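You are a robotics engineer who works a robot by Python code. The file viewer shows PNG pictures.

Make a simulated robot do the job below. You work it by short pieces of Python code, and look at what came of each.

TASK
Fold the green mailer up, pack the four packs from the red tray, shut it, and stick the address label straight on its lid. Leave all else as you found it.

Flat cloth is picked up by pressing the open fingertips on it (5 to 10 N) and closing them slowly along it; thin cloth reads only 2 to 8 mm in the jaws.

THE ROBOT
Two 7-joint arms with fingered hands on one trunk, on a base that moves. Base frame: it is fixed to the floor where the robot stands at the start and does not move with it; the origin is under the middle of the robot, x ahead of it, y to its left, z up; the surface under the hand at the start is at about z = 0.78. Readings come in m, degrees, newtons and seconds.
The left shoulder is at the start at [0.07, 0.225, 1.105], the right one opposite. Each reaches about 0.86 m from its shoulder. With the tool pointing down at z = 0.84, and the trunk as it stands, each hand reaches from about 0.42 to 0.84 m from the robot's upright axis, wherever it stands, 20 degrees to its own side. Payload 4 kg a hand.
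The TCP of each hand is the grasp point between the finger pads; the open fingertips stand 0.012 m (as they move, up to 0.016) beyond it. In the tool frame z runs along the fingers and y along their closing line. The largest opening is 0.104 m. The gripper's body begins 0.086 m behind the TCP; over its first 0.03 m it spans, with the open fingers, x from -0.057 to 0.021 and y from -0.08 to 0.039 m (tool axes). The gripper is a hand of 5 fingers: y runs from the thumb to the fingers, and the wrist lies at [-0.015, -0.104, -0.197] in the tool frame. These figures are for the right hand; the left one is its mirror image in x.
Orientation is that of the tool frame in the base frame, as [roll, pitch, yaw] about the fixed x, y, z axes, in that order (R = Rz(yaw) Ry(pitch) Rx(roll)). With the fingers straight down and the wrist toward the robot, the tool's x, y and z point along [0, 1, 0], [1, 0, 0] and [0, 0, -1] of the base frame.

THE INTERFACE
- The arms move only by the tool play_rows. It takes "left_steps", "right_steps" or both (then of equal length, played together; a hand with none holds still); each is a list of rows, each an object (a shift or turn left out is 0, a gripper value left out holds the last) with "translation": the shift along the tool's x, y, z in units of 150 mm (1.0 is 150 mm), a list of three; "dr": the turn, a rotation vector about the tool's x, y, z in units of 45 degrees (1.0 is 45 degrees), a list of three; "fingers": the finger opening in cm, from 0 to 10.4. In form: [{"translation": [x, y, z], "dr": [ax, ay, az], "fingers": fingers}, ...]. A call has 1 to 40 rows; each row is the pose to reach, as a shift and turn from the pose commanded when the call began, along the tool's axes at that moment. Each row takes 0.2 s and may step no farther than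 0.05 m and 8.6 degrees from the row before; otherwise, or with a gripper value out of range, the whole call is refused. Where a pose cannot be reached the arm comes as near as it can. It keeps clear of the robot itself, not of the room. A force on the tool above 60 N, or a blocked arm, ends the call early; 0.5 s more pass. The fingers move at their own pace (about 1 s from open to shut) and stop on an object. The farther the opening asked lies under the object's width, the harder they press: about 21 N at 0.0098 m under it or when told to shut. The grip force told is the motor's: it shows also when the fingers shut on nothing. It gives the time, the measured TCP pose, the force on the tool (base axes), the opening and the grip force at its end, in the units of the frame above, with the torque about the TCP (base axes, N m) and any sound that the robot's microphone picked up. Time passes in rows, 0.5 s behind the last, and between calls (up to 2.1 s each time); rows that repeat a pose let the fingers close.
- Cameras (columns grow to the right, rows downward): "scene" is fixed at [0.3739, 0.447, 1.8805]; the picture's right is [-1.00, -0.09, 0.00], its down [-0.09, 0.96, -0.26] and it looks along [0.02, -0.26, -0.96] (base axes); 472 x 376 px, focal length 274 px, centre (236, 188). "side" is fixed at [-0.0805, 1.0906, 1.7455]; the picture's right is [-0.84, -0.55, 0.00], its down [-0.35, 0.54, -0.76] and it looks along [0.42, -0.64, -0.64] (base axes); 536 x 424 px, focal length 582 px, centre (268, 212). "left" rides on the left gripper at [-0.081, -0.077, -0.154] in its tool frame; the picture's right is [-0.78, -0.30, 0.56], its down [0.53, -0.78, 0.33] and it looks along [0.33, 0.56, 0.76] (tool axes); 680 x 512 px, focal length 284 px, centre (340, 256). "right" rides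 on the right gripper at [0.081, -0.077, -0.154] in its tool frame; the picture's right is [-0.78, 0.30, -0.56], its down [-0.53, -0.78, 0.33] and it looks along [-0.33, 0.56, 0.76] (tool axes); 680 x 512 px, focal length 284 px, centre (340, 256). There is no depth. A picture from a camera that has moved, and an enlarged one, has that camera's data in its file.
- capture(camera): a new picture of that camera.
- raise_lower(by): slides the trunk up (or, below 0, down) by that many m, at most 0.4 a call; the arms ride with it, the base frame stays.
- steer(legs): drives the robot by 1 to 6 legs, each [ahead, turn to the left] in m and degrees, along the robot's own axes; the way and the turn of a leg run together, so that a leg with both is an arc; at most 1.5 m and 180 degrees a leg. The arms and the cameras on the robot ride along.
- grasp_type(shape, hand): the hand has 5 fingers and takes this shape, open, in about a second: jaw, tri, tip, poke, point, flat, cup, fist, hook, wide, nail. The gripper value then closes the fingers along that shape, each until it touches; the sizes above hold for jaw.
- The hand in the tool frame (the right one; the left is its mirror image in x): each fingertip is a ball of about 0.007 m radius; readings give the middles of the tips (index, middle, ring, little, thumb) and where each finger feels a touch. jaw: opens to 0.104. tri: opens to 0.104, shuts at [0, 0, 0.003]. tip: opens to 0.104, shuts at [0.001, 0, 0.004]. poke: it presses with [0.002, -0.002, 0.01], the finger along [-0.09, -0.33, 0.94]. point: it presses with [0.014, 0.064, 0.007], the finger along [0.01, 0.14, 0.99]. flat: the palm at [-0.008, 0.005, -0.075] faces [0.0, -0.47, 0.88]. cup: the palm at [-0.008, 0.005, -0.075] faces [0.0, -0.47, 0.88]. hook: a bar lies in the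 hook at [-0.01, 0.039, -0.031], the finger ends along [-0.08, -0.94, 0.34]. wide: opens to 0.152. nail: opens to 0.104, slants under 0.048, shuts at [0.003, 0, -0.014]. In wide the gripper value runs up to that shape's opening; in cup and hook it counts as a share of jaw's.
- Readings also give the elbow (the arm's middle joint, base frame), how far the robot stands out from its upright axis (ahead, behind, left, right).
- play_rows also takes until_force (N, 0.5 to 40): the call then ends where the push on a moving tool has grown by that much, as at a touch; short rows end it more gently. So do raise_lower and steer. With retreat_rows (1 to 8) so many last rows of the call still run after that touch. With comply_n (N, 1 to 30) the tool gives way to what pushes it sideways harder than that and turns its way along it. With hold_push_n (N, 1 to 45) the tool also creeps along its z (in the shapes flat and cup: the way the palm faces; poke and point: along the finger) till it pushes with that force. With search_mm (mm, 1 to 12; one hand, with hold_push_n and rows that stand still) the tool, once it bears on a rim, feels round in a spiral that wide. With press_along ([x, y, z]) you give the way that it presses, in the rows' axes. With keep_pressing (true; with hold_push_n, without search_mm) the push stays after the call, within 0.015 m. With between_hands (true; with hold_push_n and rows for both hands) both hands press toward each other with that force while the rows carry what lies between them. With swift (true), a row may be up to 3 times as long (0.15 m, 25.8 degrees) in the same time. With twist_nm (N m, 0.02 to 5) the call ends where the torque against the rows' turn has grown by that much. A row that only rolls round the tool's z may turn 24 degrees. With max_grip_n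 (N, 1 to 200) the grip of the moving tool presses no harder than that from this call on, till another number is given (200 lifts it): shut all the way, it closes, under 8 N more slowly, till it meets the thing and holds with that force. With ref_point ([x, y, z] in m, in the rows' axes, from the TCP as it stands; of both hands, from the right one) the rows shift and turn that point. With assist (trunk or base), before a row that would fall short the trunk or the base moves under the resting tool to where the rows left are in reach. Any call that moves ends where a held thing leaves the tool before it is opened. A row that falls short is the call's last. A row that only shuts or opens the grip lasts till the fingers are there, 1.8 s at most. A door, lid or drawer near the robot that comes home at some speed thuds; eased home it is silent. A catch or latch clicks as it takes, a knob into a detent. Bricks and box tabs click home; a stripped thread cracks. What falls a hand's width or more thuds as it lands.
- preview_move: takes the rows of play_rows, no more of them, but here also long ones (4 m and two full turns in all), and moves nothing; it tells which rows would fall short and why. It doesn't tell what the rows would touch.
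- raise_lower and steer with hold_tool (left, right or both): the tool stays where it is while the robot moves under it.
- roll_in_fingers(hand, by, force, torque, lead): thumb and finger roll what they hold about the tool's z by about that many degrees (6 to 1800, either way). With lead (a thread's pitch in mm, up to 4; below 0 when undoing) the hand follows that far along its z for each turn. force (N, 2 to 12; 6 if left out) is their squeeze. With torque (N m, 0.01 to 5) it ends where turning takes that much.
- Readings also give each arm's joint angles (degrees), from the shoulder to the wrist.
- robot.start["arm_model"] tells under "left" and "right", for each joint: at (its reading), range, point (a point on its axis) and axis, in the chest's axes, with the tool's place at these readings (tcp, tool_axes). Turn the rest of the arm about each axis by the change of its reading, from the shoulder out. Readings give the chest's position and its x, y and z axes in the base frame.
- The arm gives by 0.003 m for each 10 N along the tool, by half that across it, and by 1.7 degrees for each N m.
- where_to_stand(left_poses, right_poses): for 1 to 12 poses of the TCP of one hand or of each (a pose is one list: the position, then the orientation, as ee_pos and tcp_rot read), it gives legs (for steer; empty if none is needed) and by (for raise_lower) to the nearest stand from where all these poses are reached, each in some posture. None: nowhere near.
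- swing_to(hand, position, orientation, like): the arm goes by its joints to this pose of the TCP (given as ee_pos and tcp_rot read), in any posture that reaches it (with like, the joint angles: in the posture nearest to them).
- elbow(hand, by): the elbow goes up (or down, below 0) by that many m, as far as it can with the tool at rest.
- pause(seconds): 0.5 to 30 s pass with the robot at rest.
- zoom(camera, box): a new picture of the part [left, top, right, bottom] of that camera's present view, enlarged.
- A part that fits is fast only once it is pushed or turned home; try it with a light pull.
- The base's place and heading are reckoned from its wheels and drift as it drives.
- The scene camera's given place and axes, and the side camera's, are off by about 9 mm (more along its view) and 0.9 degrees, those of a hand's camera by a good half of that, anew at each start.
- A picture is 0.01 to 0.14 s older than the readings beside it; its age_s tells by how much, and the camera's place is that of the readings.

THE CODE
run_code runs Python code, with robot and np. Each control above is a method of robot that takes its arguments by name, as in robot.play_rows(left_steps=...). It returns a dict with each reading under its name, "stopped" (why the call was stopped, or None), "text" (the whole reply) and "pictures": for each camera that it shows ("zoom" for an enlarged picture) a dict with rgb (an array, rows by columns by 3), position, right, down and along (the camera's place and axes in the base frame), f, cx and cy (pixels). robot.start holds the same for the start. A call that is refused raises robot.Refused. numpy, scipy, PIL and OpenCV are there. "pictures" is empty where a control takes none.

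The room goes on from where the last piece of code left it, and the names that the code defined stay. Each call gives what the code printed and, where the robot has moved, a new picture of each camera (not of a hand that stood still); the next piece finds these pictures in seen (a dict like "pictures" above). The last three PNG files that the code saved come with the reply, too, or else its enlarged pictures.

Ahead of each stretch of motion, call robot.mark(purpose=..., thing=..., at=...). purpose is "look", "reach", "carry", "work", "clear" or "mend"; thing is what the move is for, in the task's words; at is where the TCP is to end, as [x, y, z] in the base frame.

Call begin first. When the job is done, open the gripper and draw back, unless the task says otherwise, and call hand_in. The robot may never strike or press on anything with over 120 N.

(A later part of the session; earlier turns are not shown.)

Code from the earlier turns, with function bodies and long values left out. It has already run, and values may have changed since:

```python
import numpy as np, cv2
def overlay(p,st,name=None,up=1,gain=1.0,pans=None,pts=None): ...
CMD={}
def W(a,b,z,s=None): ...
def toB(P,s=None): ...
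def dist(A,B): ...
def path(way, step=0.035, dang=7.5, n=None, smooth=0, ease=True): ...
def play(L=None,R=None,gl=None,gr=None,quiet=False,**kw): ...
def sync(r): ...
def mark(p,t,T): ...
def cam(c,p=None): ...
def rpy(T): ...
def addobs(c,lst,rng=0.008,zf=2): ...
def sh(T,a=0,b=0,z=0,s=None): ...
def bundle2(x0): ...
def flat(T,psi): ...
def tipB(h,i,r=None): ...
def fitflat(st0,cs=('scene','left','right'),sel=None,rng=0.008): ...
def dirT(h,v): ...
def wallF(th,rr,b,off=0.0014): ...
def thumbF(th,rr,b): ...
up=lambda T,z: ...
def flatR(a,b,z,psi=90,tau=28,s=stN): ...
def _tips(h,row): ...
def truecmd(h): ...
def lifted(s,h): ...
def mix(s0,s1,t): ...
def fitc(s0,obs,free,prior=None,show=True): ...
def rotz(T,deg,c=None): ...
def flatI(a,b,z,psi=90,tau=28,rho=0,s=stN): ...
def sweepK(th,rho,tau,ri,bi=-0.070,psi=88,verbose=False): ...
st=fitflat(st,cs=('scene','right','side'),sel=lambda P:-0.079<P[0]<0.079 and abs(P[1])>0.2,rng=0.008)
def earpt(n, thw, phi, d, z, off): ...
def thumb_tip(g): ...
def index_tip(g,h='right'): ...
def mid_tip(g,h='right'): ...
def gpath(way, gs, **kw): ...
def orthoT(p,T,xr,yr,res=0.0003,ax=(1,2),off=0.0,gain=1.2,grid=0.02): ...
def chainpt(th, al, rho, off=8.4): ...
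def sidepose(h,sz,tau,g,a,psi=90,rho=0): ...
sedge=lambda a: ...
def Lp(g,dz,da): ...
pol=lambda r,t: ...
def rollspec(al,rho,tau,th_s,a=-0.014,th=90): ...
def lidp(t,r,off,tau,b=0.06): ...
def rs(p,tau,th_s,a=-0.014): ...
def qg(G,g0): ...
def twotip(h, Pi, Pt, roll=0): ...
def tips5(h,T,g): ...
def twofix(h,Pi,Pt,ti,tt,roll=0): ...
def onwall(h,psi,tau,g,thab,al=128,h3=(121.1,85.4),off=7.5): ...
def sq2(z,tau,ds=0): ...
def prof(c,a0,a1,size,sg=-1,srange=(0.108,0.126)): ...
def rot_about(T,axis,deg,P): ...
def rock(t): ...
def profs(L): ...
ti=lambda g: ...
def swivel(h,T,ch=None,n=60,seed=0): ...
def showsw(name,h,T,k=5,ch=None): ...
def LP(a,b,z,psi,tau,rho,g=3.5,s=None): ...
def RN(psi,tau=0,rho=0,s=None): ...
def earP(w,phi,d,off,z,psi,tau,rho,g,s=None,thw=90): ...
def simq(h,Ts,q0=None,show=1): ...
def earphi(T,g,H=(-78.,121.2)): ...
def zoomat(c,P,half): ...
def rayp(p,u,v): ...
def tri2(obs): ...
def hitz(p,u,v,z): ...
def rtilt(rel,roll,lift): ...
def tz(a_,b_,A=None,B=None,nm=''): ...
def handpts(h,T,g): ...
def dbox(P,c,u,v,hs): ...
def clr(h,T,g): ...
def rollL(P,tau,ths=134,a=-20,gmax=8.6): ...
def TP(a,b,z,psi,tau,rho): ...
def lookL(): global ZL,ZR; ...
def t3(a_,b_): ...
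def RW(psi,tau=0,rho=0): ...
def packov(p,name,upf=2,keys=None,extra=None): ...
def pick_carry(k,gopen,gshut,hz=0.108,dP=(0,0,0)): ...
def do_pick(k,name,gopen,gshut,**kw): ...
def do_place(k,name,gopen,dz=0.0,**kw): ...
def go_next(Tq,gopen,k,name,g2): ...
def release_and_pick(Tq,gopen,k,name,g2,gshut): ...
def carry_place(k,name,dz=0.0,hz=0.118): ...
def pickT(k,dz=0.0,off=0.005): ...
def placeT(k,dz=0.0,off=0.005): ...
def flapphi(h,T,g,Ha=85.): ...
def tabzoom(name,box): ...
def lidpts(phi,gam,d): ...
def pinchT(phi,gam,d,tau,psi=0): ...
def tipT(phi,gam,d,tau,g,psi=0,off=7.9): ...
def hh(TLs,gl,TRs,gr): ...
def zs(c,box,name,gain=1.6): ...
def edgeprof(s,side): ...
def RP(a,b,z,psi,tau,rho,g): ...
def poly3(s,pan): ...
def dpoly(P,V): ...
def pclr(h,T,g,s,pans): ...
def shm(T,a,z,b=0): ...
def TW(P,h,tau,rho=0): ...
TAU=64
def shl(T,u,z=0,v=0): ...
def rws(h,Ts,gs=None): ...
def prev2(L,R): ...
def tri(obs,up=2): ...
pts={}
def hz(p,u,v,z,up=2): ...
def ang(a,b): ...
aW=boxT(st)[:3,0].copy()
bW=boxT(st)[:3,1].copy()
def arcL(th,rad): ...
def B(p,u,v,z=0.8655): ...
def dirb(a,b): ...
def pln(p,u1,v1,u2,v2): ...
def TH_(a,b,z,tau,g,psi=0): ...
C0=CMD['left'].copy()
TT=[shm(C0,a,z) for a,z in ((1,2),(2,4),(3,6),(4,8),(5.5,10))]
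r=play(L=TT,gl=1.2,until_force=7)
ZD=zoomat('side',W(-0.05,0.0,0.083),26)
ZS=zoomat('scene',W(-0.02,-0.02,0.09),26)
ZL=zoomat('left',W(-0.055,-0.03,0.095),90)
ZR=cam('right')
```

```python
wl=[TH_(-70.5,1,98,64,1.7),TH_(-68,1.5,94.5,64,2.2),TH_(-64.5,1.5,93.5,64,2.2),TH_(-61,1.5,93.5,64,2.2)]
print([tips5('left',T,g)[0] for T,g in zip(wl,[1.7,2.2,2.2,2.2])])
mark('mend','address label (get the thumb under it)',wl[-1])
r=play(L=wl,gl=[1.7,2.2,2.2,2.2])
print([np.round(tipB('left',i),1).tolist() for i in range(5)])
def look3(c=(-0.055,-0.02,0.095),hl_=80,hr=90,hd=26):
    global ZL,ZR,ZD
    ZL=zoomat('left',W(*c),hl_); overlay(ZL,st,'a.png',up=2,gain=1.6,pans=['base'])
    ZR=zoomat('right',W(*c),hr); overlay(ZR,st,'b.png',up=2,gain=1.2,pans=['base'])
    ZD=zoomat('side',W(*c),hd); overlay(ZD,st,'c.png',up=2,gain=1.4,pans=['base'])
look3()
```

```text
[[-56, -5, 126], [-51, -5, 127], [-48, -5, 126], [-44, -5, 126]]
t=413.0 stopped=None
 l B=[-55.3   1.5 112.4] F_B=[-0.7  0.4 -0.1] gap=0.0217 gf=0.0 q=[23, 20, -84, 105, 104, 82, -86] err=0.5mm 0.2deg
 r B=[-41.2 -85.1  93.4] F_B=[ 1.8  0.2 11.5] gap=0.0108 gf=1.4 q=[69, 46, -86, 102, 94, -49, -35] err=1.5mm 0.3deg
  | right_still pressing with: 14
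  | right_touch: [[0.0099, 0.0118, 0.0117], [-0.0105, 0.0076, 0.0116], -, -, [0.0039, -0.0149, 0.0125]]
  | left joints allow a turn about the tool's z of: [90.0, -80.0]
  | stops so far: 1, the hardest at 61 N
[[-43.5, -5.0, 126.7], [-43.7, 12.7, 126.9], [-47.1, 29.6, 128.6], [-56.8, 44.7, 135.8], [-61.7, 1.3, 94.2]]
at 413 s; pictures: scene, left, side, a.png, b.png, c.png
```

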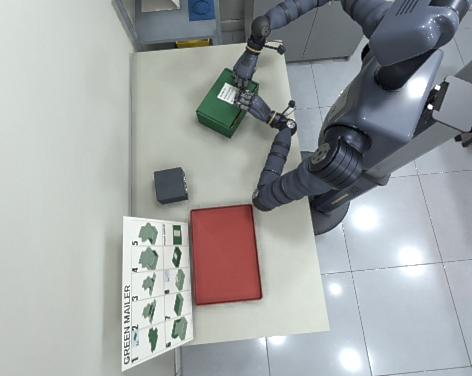

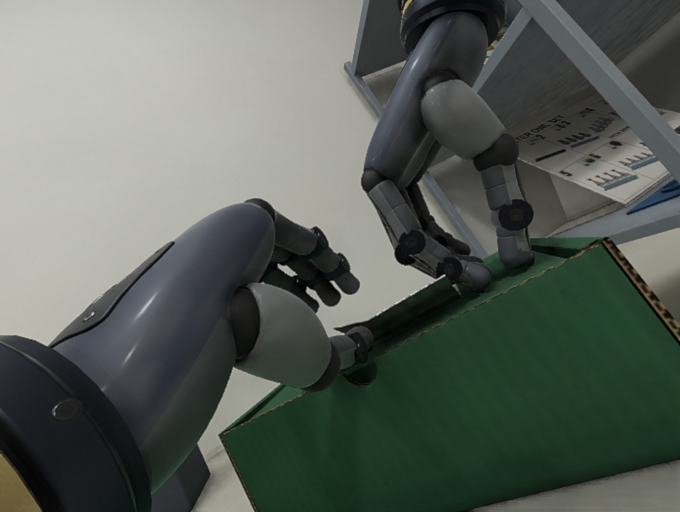

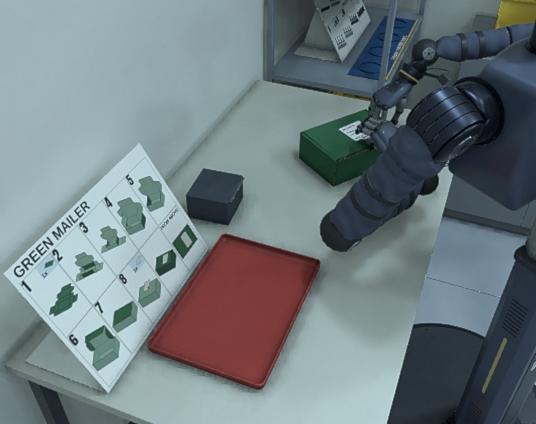

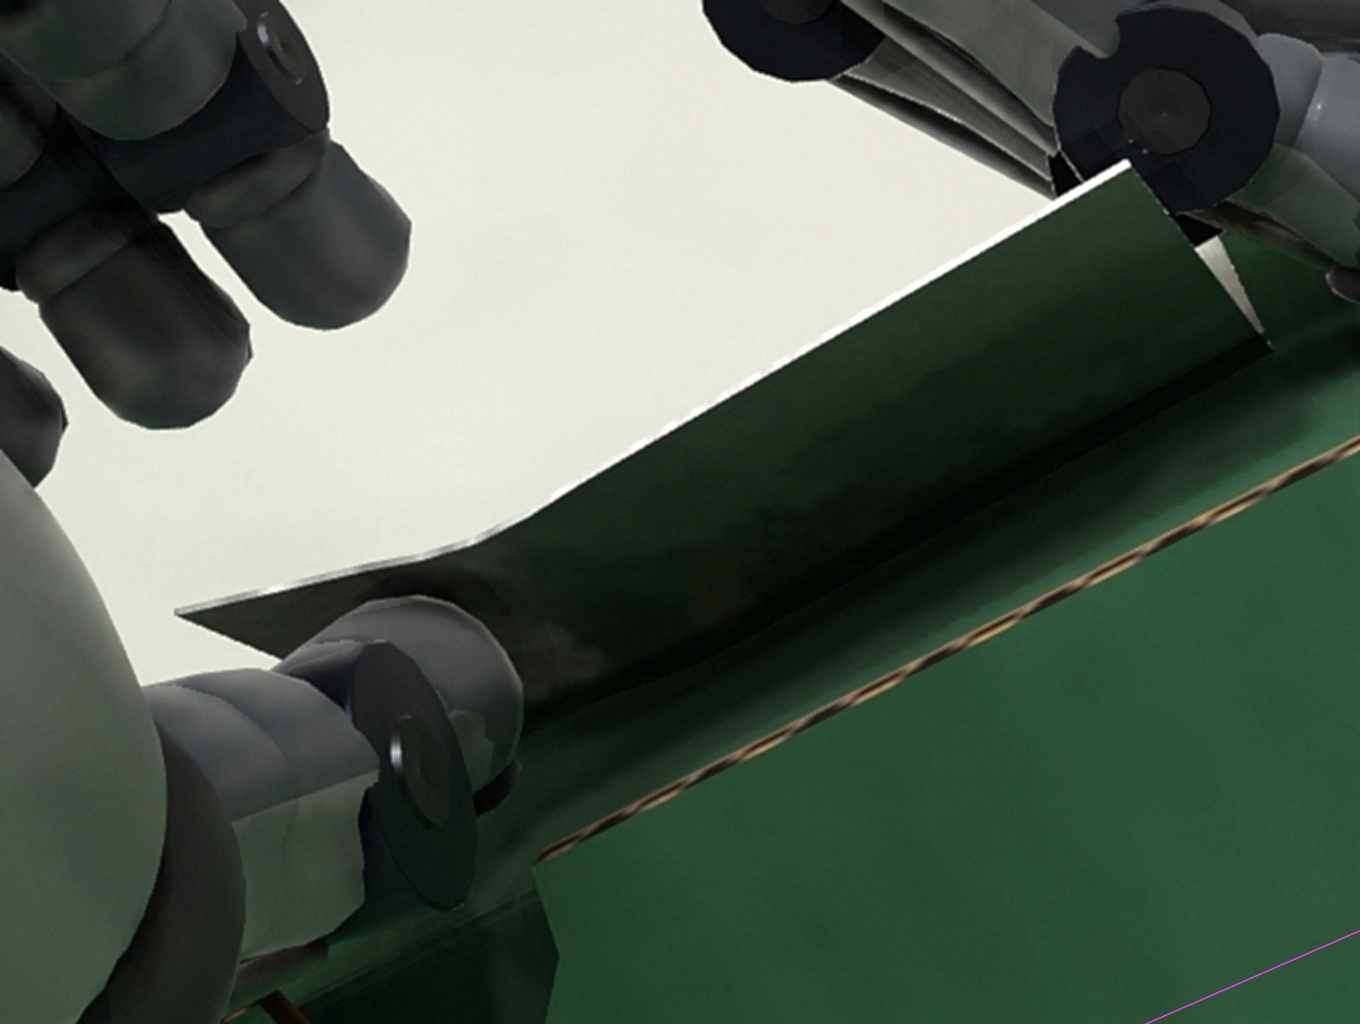

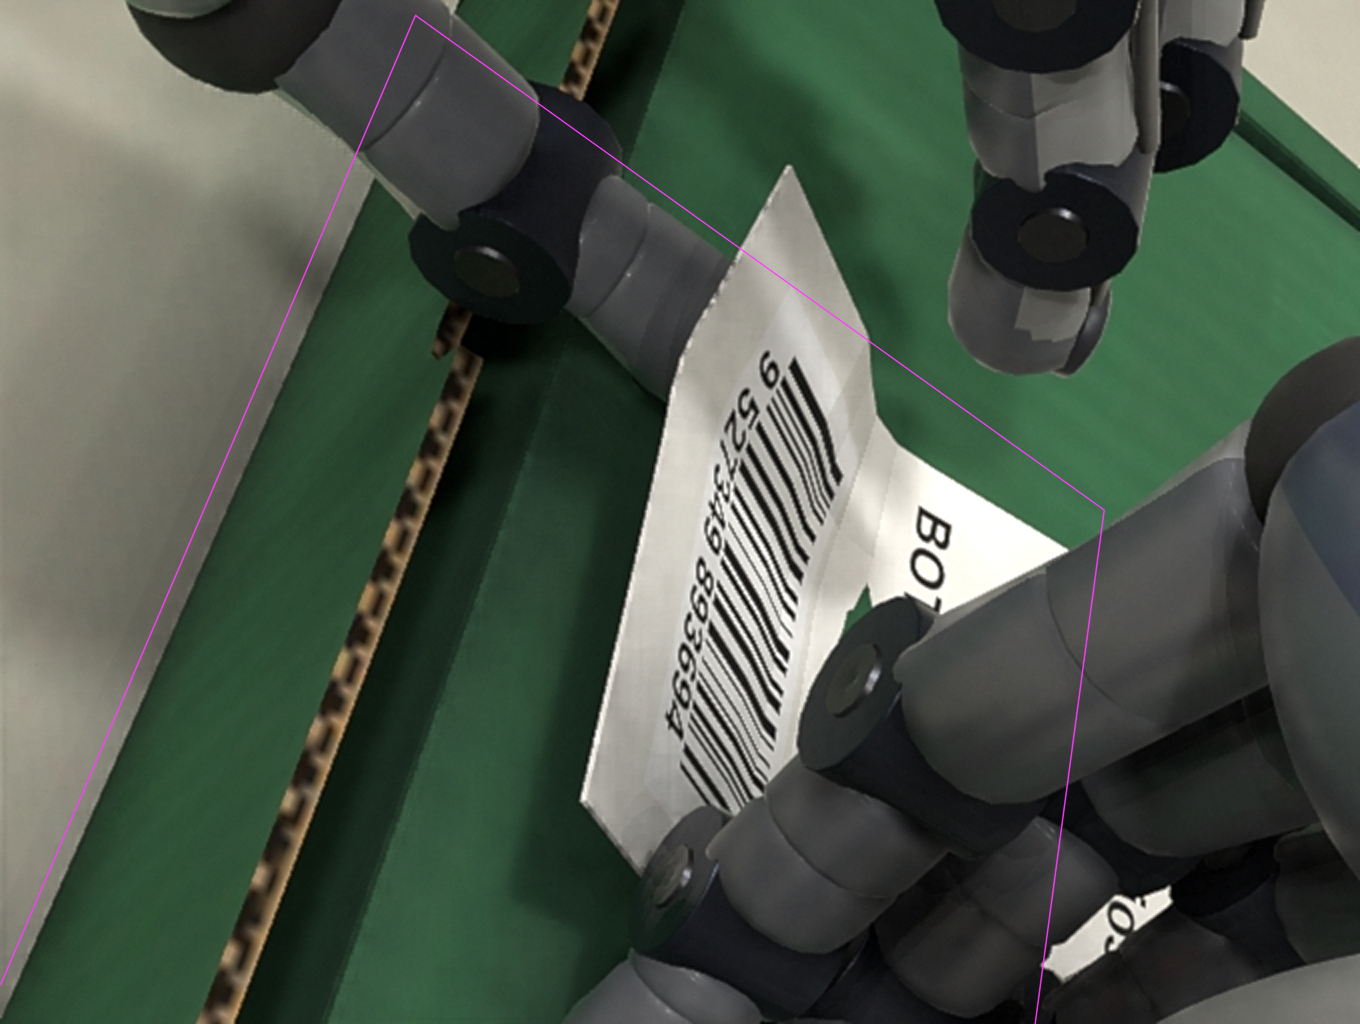

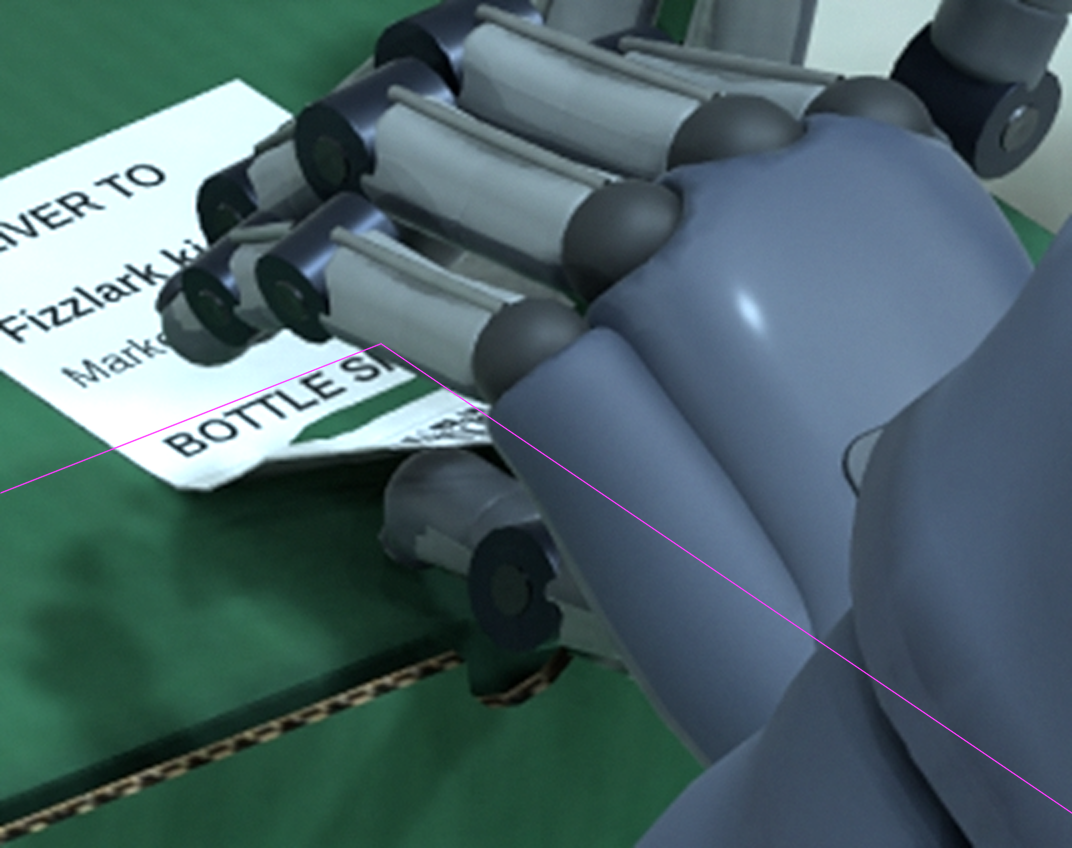

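```python
CMD['right']=truecmd('right'); CR0=CMD['right'].copy()
RH=RP(-50,-92,92,85,20,2,5)
TRr,GR=gpath([CR0,shm(CR0,0,16,-4),RP(-50,-88,104,85,12,1,3.5),RH],[0.8,1.2,3.5,5],step=0.016,dang=5,smooth=1)
N1=TH_(-58.5,-23.5,93.5,46,2.2)
wl=[CMD['left'],TH_(-61.5,-6,95,56,2.2),TH_(-60.5,-15,94.5,50,2.2),N1]
TL=path(wl,n=6,smooth=0); TL=[CMD['left']]*3+TL
n=len(TL); TRr=TRr+[RH]*(n-len(TRr)); GR=GR+[5]*(n-len(GR))
for T,Bq,gr in zip(TL,TRr,GR): print(tips5('left',T,2.2)[0],tips5('left',T,2.2)[4],round(gr,1),tips5('right',Bq,gr)[0],tips5('right',Bq,gr)[4],int(1000*min(dbox(P,W(0.002,0,0.0425),aW,bW,(0.084,0.126,0.0425))-r_ for P,r_ in handpts('right',Bq,gr))))
print(prev2(TL,TRr)[:40],tips5('right',RH,5))
```

```text
[-44, -5, 126] [-61, 1, 94] 1.0 [-47, -76, 90] [-43, -101, 91] 0
[-44, -5, 126] [-61, 1, 94] 1.7 [-48, -81, 99] [-45, -113, 98] 7
[-44, -5, 126] [-61, 1, 94] 2.6 [-49, -85, 102] [-47, -126, 97] 5
[-43, -7, 126] [-61, 0, 94] 3.6 [-50, -88, 101] [-48, -138, 91] 7
[-41, -10, 126] [-61, -4, 94] 4.5 [-50, -91, 96] [-50, -148, 78] 15
[-39, -14, 125] [-61, -8, 95] 5.0 [-50, -92, 92] [-50, -154, 71] 15
[-37, -19, 123] [-61, -13, 95] 5 [-50, -92, 92] [-50, -154, 71] 15
[-34, -26, 121] [-59, -19, 94] 5 [-50, -92, 92] [-50, -154, 71] 15
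[-32, -30, 120] [-58, -24, 94] 5 [-50, -92, 92] [-50, -154, 71] 15
every row is in reach
left fingertips at [[-50, -92, 92], [-33, -93, 91], [-17, -95, 95], [-1, -100, 107], [-50, -154, 71]]
at 413 s; pictures: scene, side
```

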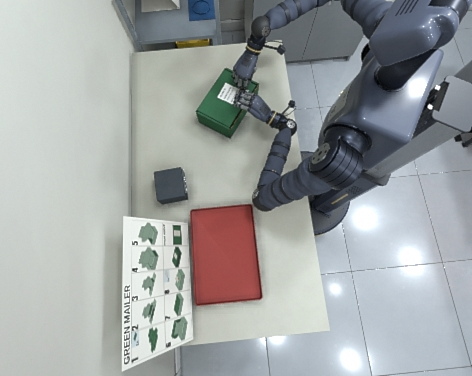

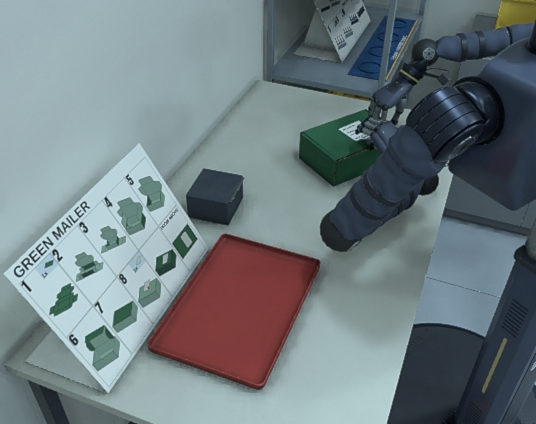

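```python
TRr,GR=gpath([CR0,shm(CR0,0,22,-4),RP(-50,-88,110,85,12,1,3.8),RH],[0.8,1.2,3.8,5],step=0.018,dang=5,smooth=1)
TRr=TRr+[RH]*(n-len(TRr)); GR=GR+[5]*(n-len(GR))
print([tips5('right',Bq,gr)[4] for Bq,gr in zip(TRr,GR)])
mark('mend','address label (thumb to its middle)',N1)
r=play(L=TL,R=TRr,gl=2.2,gr=GR)
r=play(R=[RH]*4,gr=5,hold_push_n=14,keep_pressing=True,press_along=dirT('right',np.array([0,0,-1.])))
print([np.round(tipB('left',i),1).tolist() for i in range(5)])
look3(c=(-0.05,-0.025,0.095))
```

```text
[[-43, -101, 92], [-44, -112, 104], [-47, -127, 102], [-49, -140, 95], [-50, -149, 80], [-50, -154, 71], [-50, -154, 71], [-50, -154, 71], [-50, -154, 71]]
t=415.3 stopped=None
 l B=[-47.7 -23.5 109.3] F_B=[-0.4  0.5 -0.9] gap=0.0217 gf=0.1 q=[24, 15, -78, 111, 125, 82, -102] err=0.3mm 0.3deg
 r B=[ -45.8 -125.2   84.7] F_B=[-0.1  0.6 -0.2] gap=0.0490 gf=0.0 q=[52, 56, -73, 97, 123, -45, -71] err=1.8mm 0.2deg
  | left joints allow a turn about the tool's z of: [60.0, -50.0]
  | right joints allow a turn about the tool's z of: [20.0, -140.0]
  | stops so far: 1, the hardest at 61 N
t=416.6 stopped=None
 l B=[-49.1 -23.5 109.7] F_B=[ 0.6 -0.4  0.2] gap=0.0217 gf=0.1 q=[24, 15, -78, 111, 125, 82, -102] err=1.7mm 0.3deg
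 r B=[ -45.  -123.6   81.1] F_B=[-1.6 -2.5 14. ] gap=0.0505 gf=0.0 q=[51, 55, -72, 97, 124, -45, -73] err=0.0mm 0.0deg
  | left_mean force: [-0.06, -0.08, 0.13]
  | right_mean force: [-1.57, -1.19, 9.59]
  | right_still pressing with: 14
  | right_touch: [-, [-0.015, 0.0311, 0.011], -, -, -]
  | right joints allow a turn about the tool's z of: [20.0, -140.0]
  | stops so far: 1, the hardest at 61 N
[[-33.6, -29.9, 119.8], [-33.7, -12.2, 120.0], [-36.5, 4.7, 122.6], [-43.7, 19.7, 132.5], [-60.8, -23.8, 94.3]]
at 417 s; pictures: scene, right, left, side, a.png, b.png, c.png
```

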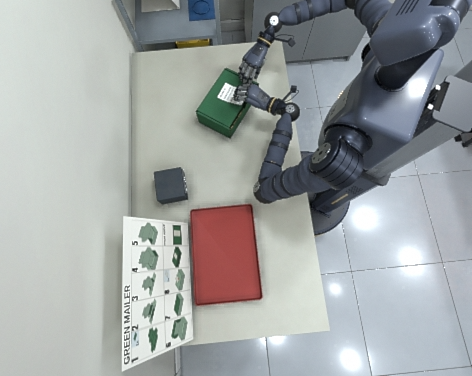

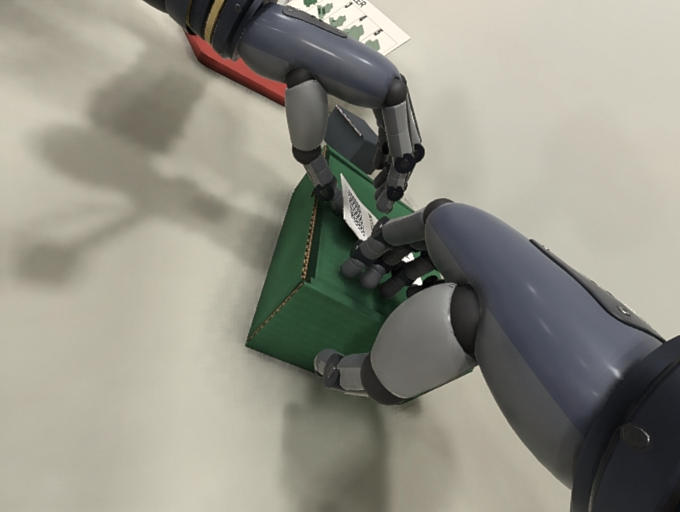

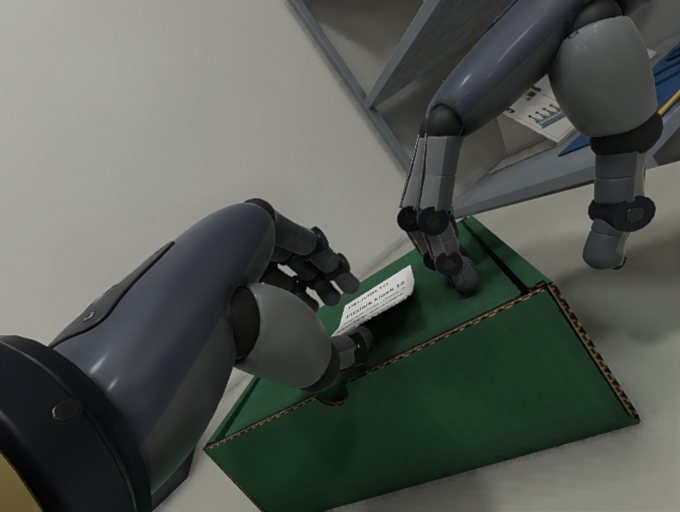

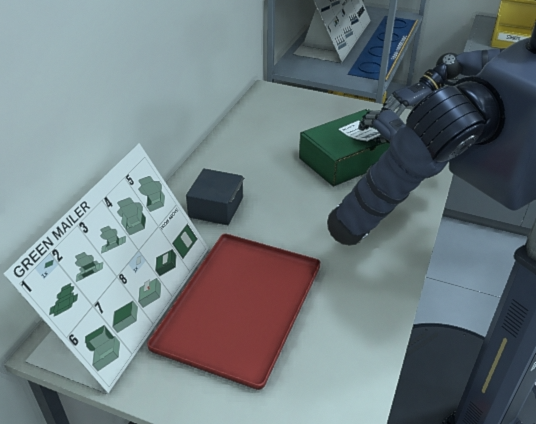

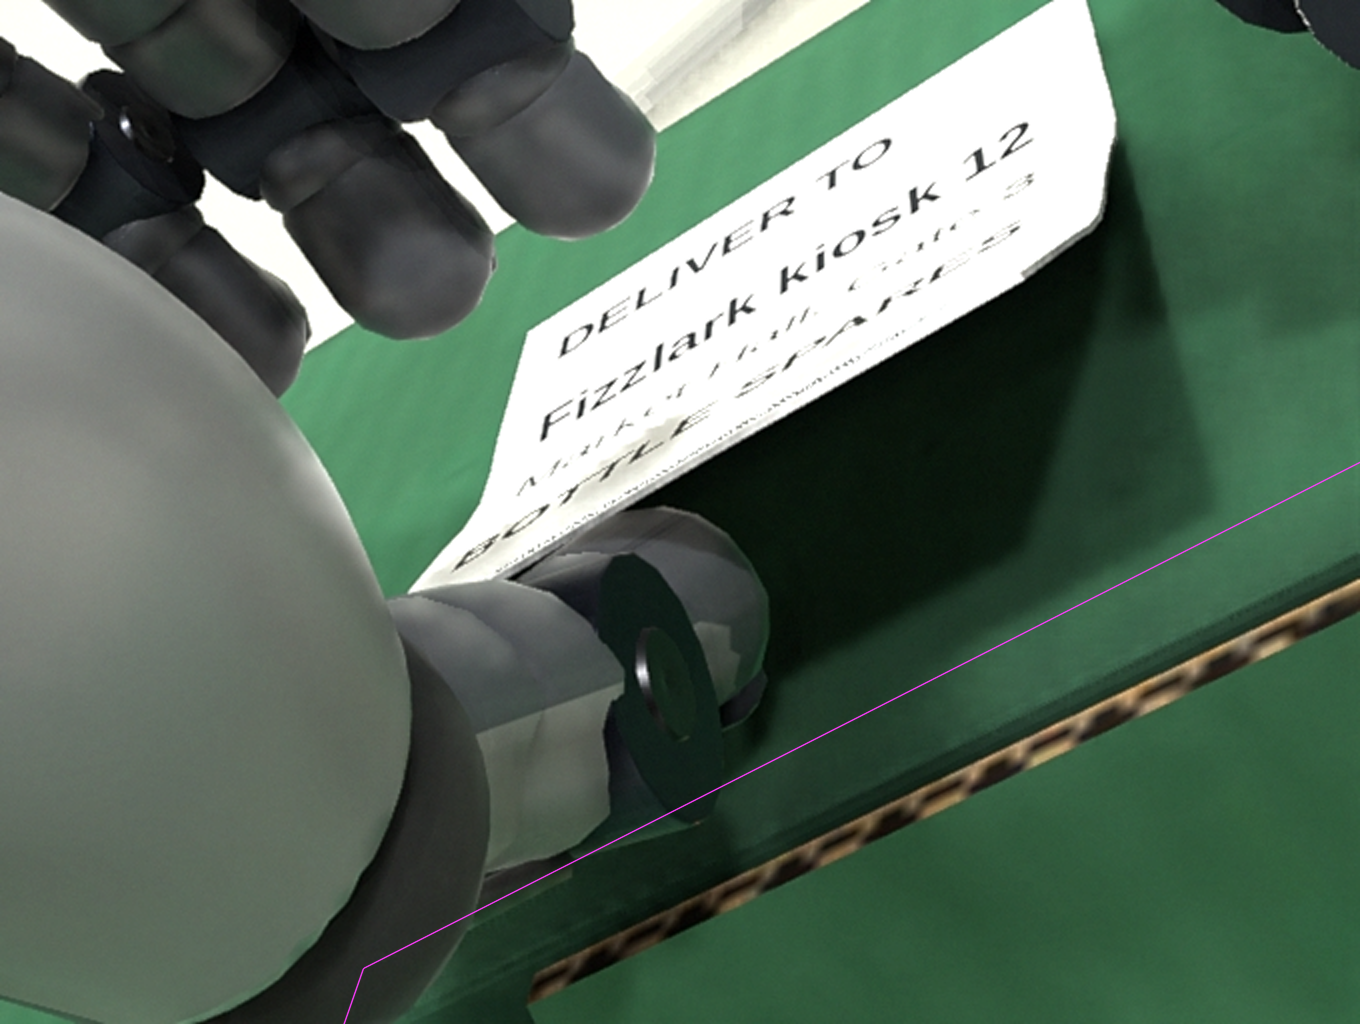

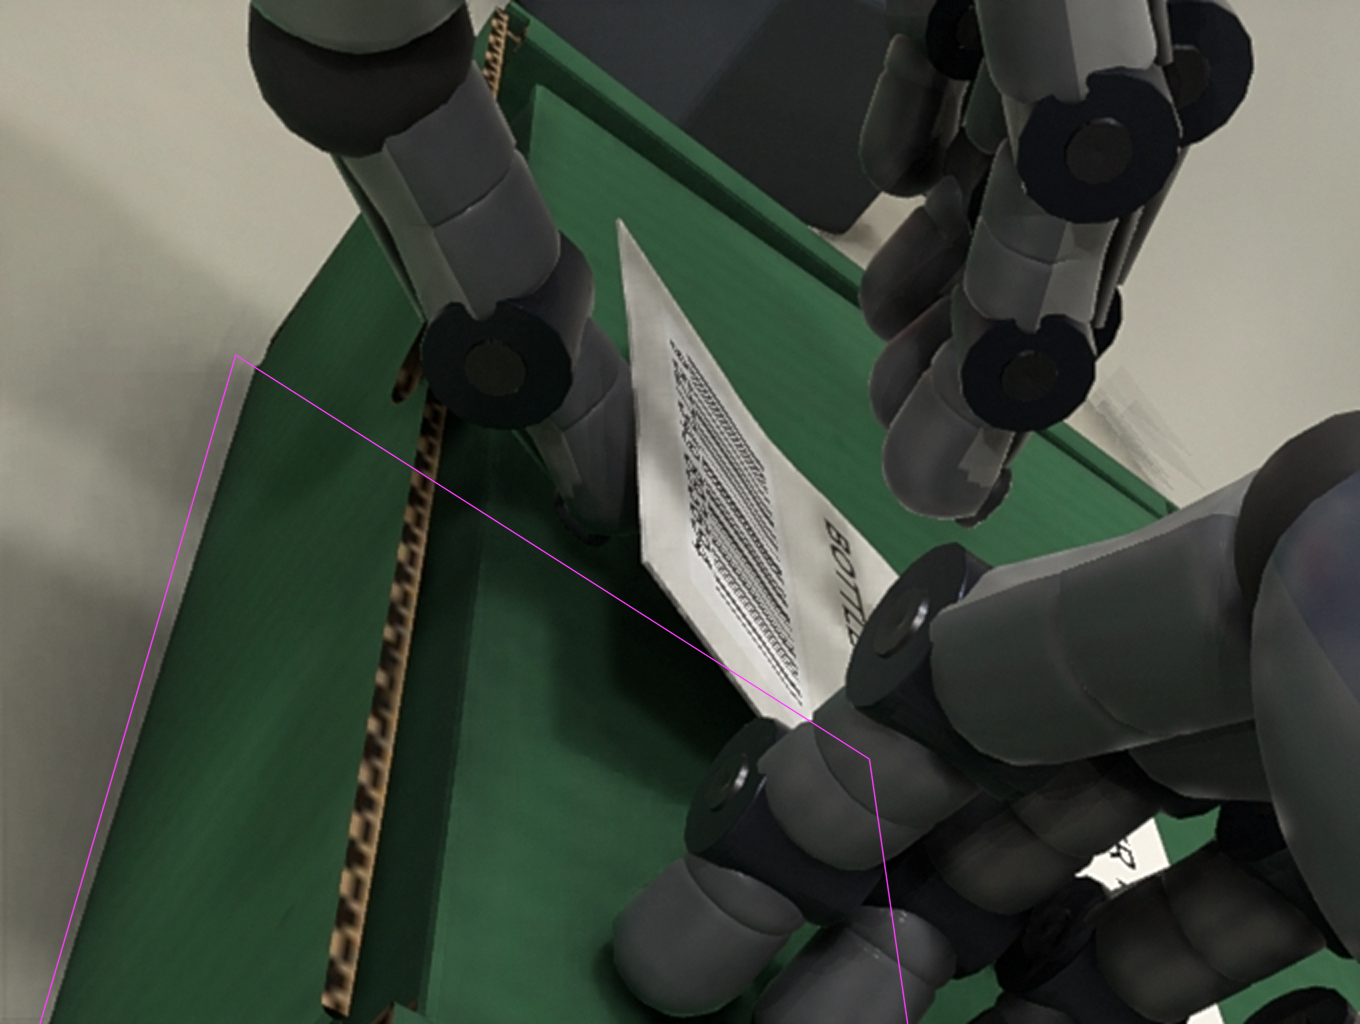

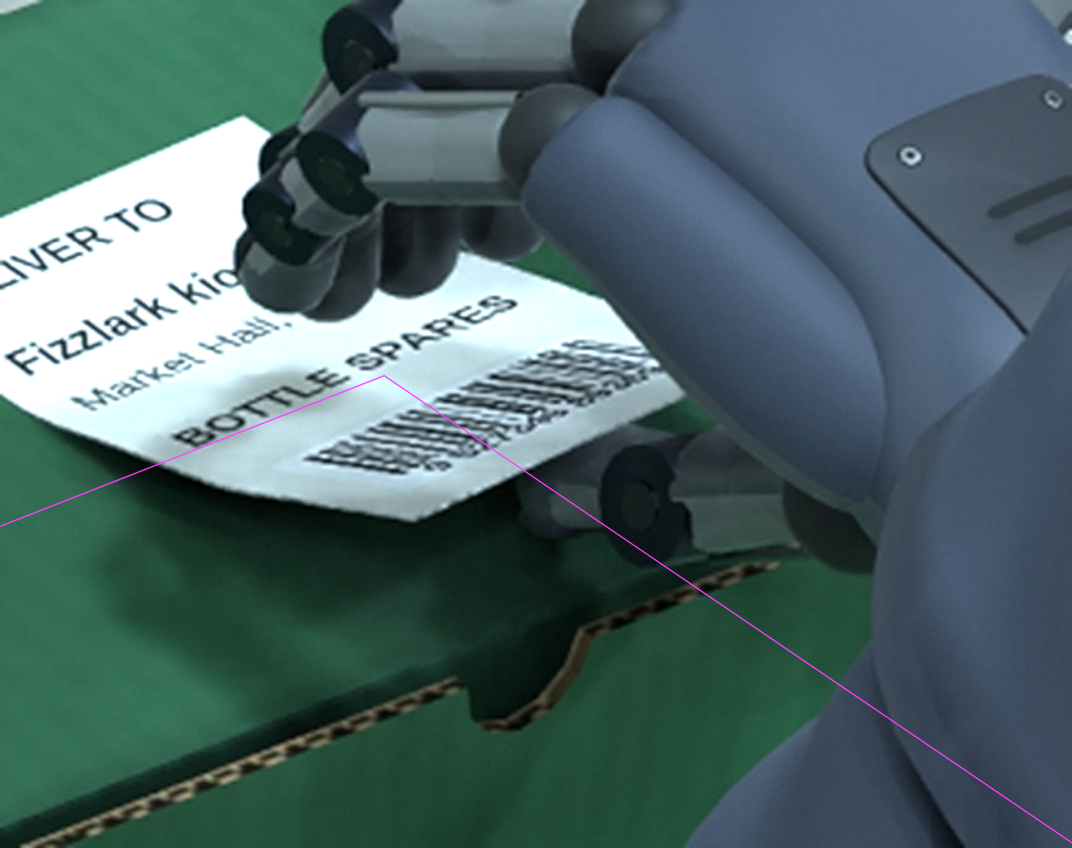

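```python
for n,o in dict(nearR=[(ZR,643,561),(ZL,1024,277)],nearL=[(ZR,619,218),(ZD,416,521)],farR=[(ZD,245,115),(ZL,1080,-12)]).items():
    X,e=tri(o); pts[n]=X; print(n,np.round(toB(X)*1000,1),e)
Z1=zoomat('scene',W(0,0,0.06),44); Z1['up']=2
overlay(Z1,st,'a.png',up=2,gain=1.2,pans=['lid'])
```

```text
nearR [-64.4 -61.  104.4] [0.4, 0.4]
nearL [-67.8  14.6 105.2] [0.1, 0.1]
farR [ 46.6 -56.5  85.2] [0.8, 0.8]
at 417 s; pictures: a.png
```

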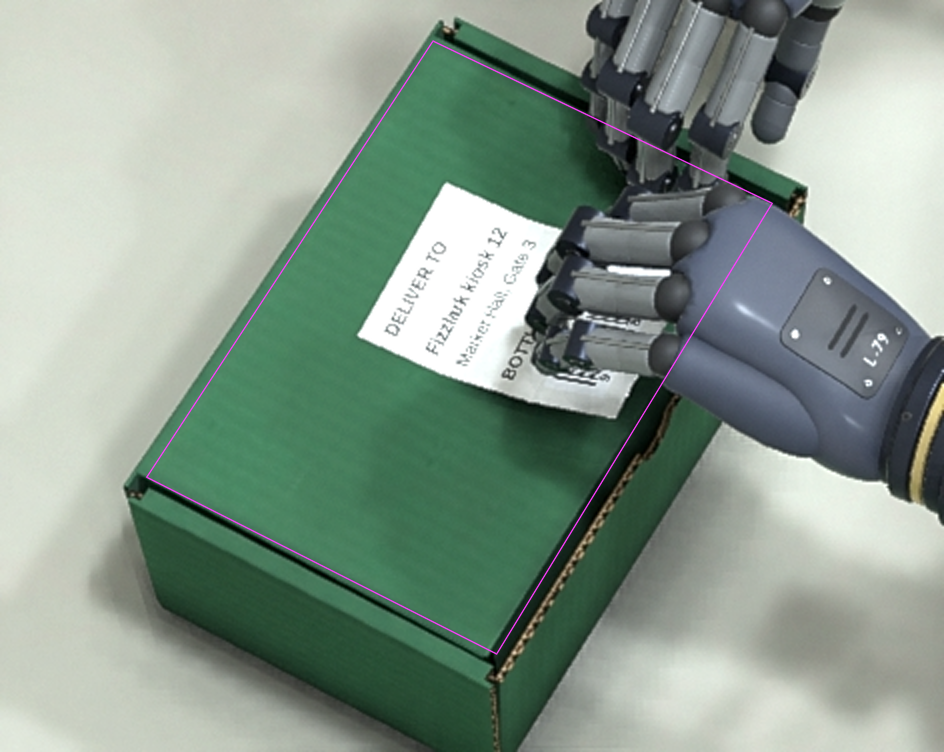

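```python
Q={n:hz(Z1,u,v,z) for n,(u,v,z) in dict(wBR=(458,18,.866),wFR=(805,189,.866),wBL=(128,497,.866),wFL=(489,683,.866),FR=(802,196,.8645),FL=(497,678,.8645),KR=(441,22,.865),KL=(125,487,.865)).items()}
for n,P in Q.items(): print(n,np.round(toB(P)*1000,1))
print(ang('wBR','wFR'),ang('wBL','wFL'),ang('FL','FR')-90,ang('KL','KR')-90,ang('wBL','wBR')-90)
TL=[TH_(-58.5,-23.3,95,50,2.0),TH_(-58,-23.3,96.5,55,1.7),TH_(-57.5,-23.3,98,60,1.3),TH_(-57,-23.3,99.5,64,0.8),TH_(-56.5,-23.3,101.5,64,0.0)]
GL=[1.8,1.4,0.9,0,0]
G2=TL[-1]; print(np.round(toB(G2[:3,3])*1000,1))
mark('mend','address label (pinch it)',G2)
r=play(L=TL+[G2,G2],gl=GL+[0,0],max_grip_n=10)
print(r['left_fingertips'])
look3(c=(-0.04,-0.025,0.1))
```

```text
wBR [  79.6 -125.4   86. ]
wFR [ -80.2 -121.3   86. ]
wBL [ 85.  123.7  86. ]
wFL [-75.2 126.1  86. ]
FR [ -80.2 -118.9   84.5]
FL [-76.4 122.2  84.5]
KR [  85.1 -121.2   85. ]
KL [ 88.7 120.2  85. ]
-24.478816284464717 -23.839092065469067 -23.910519140164993 -23.85559433422071 -24.25560699250154
[-55.7 -23.3 110. ]
t=418.5 stopped=None
 l B=[-55.7 -23.5 110.9] F_B=[ 1.6 -1.4 -0.3] gap=0.0000 gf=10.3 q=[23, 15, -84, 102, 103, 82, -87] err=0.9mm 0.1deg
 r B=[ -44.8 -123.9   81.5] F_B=[-2.  -3.2 14.7] gap=0.0502 gf=0.1 q=[50, 55, -72, 97, 124, -45, -73] err=0.6mm 0.2deg
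  | left_mean force: [-0.07, 0.04, 0.01]
  | left_touch: [[-0.0047, -0.0003, 0.0026], [0.0121, -0.0002, 0.0038], -, -, [0.0001, 0.0011, 0.003]]
  | right_mean force: [-3.04, -2.2, 14.47]
  | right_still pressing with: 14
  | right_touch: [-, [-0.0153, 0.0307, 0.0108], -, -, -]
  | left joints allow a turn about the tool's z of: [90.0, -60.0]
  | stops so far: 1, the hardest at 61 N
[[-0.0045, 0.0042, 0.0028], [0.0124, 0.0047, 0.0039], [0.0287, 0.0001, -0.0002], [0.0437, 0.0022, -0.0116], [0.0006, -0.0062, 0.0026]]
at 419 s; pictures: scene, left, side, a.png, b.png, c.png
```

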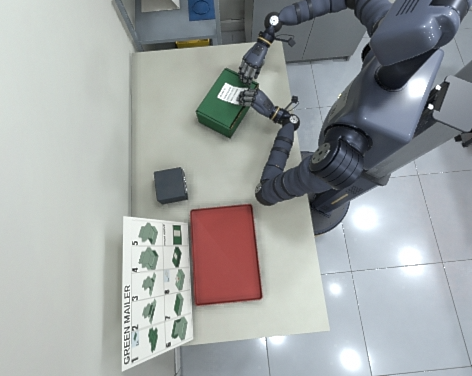

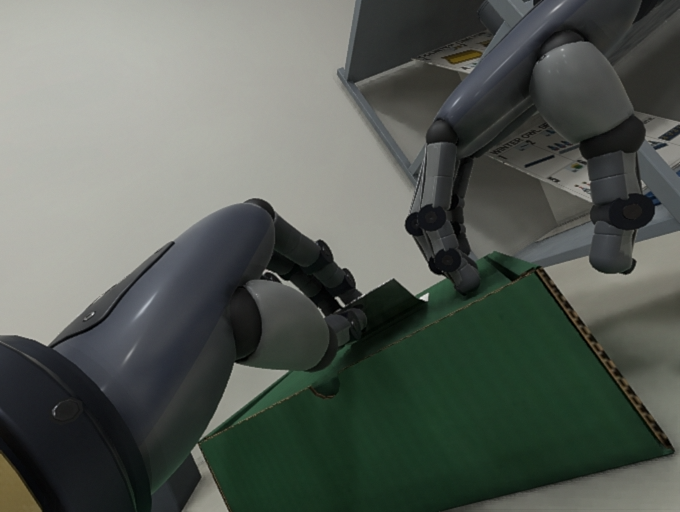

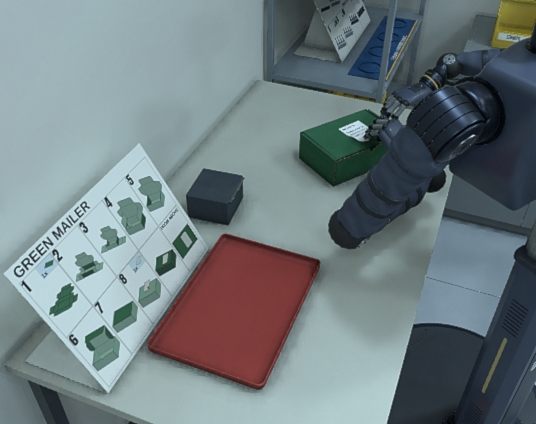

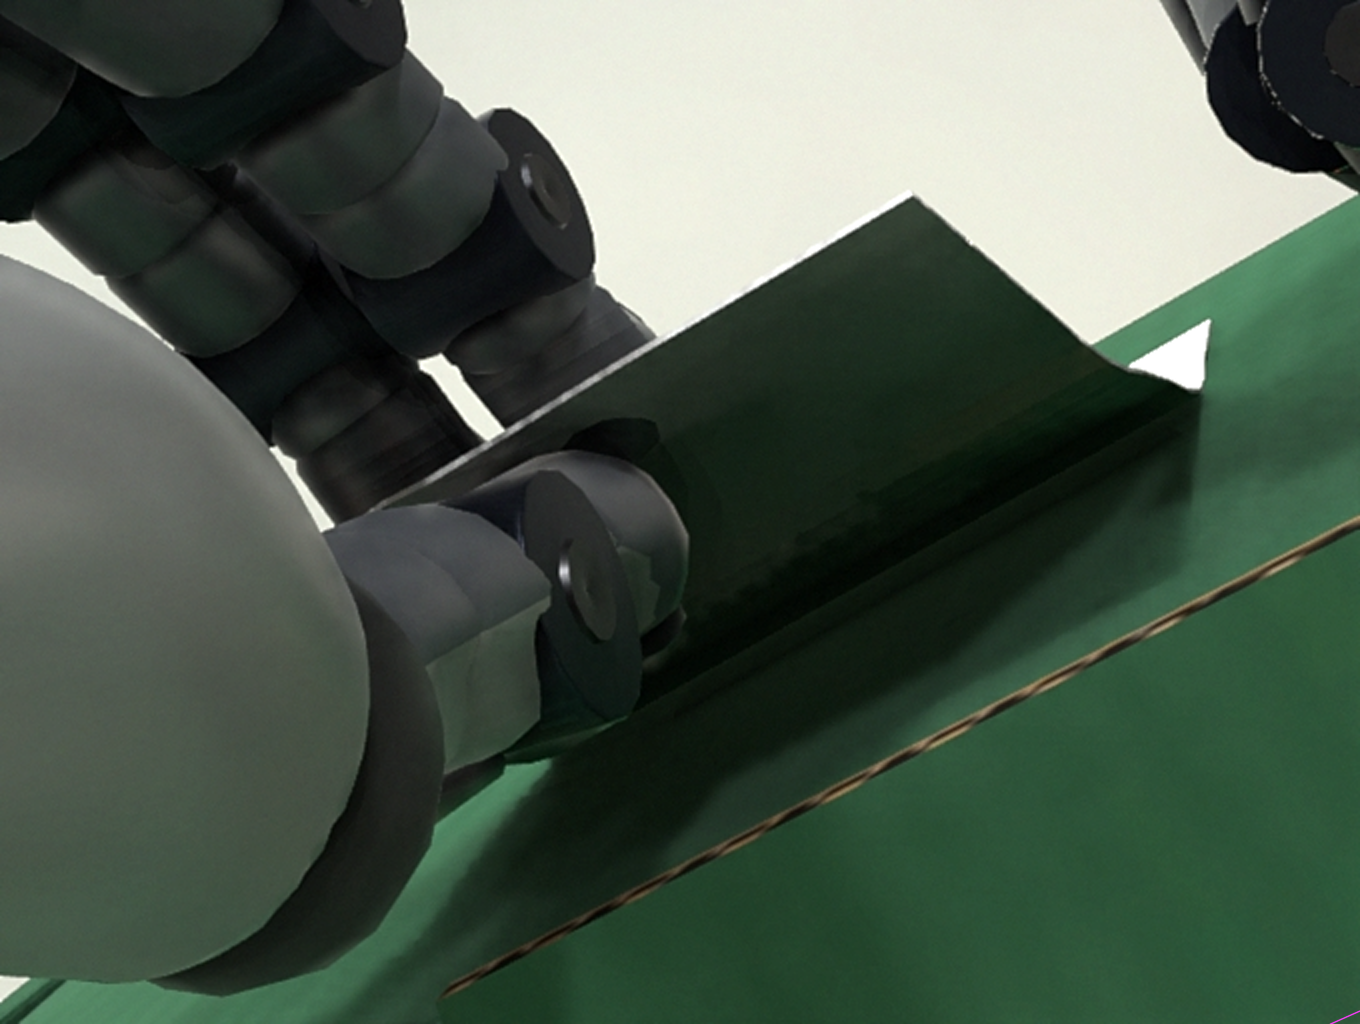

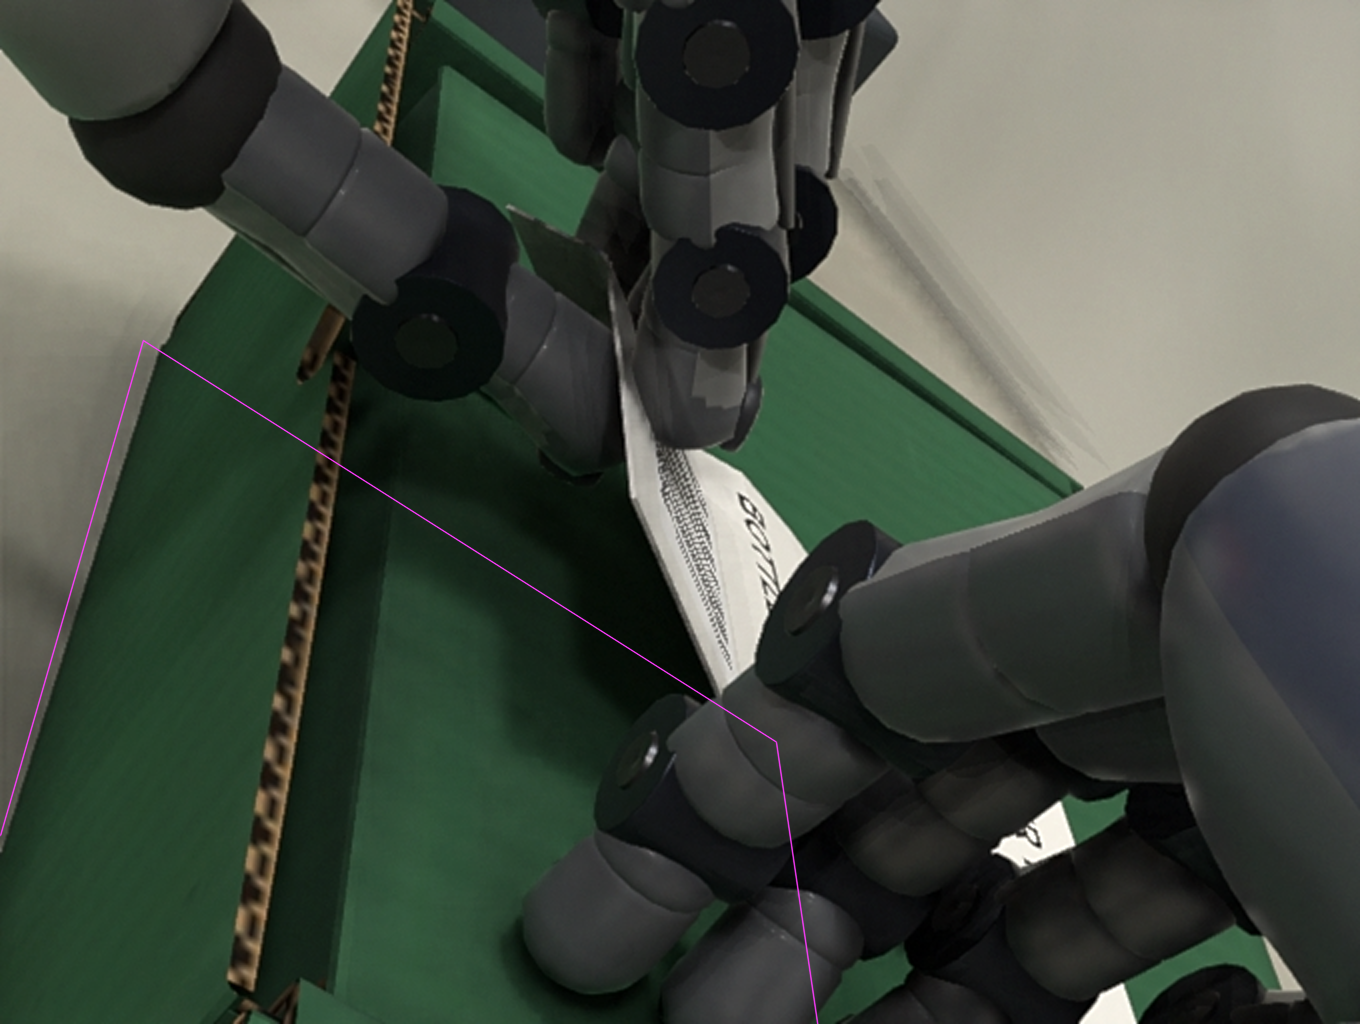

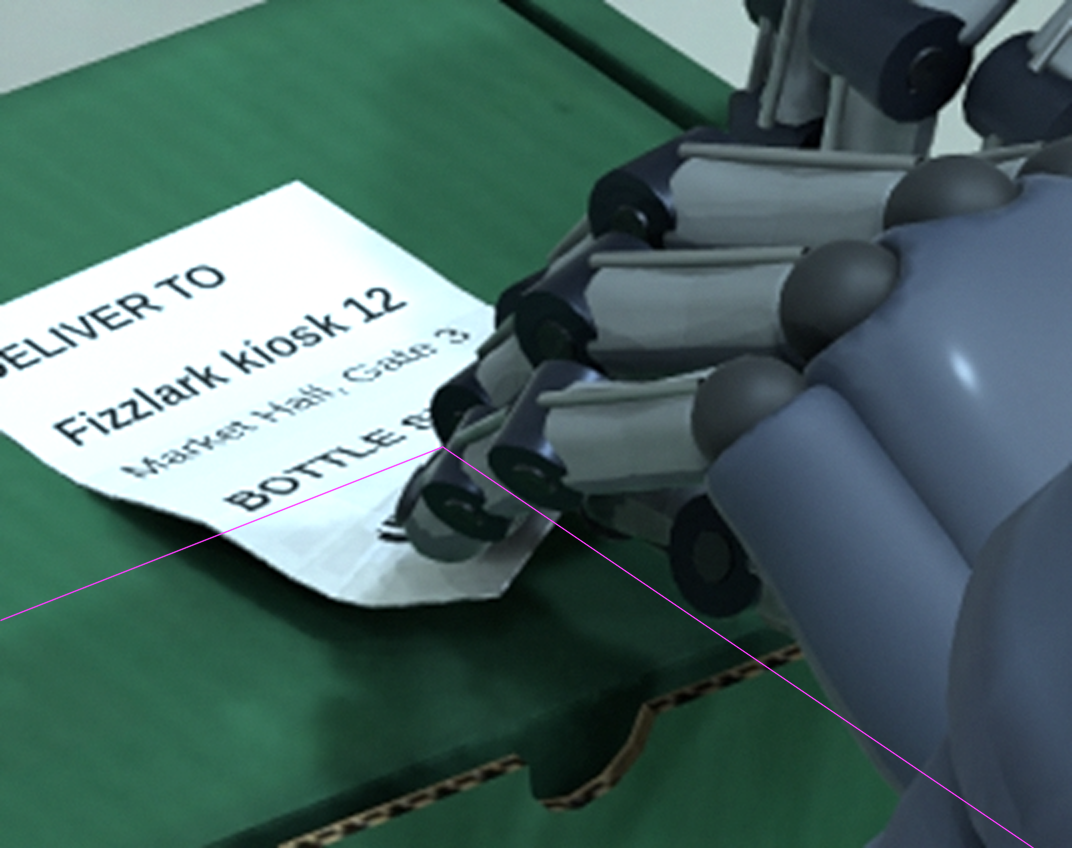

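```python
ZS=zoomat('scene',W(0,-0.02,0.085),48); overlay(ZS,st,'a.png',up=2,gain=1.3,pans=['base'])
ZD=zoomat('side',W(0,-0.02,0.095),45); overlay(ZD,st,'b.png',up=2,gain=1.4,pans=['base'])
ZR=zoomat('right',W(0,-0.02,0.095),170); overlay(ZR,st,'c.png',up=2,gain=1.2,pans=['base'])
print(TAU)
```

```text
64
at 419 s; pictures: a.png, b.png, c.png
```

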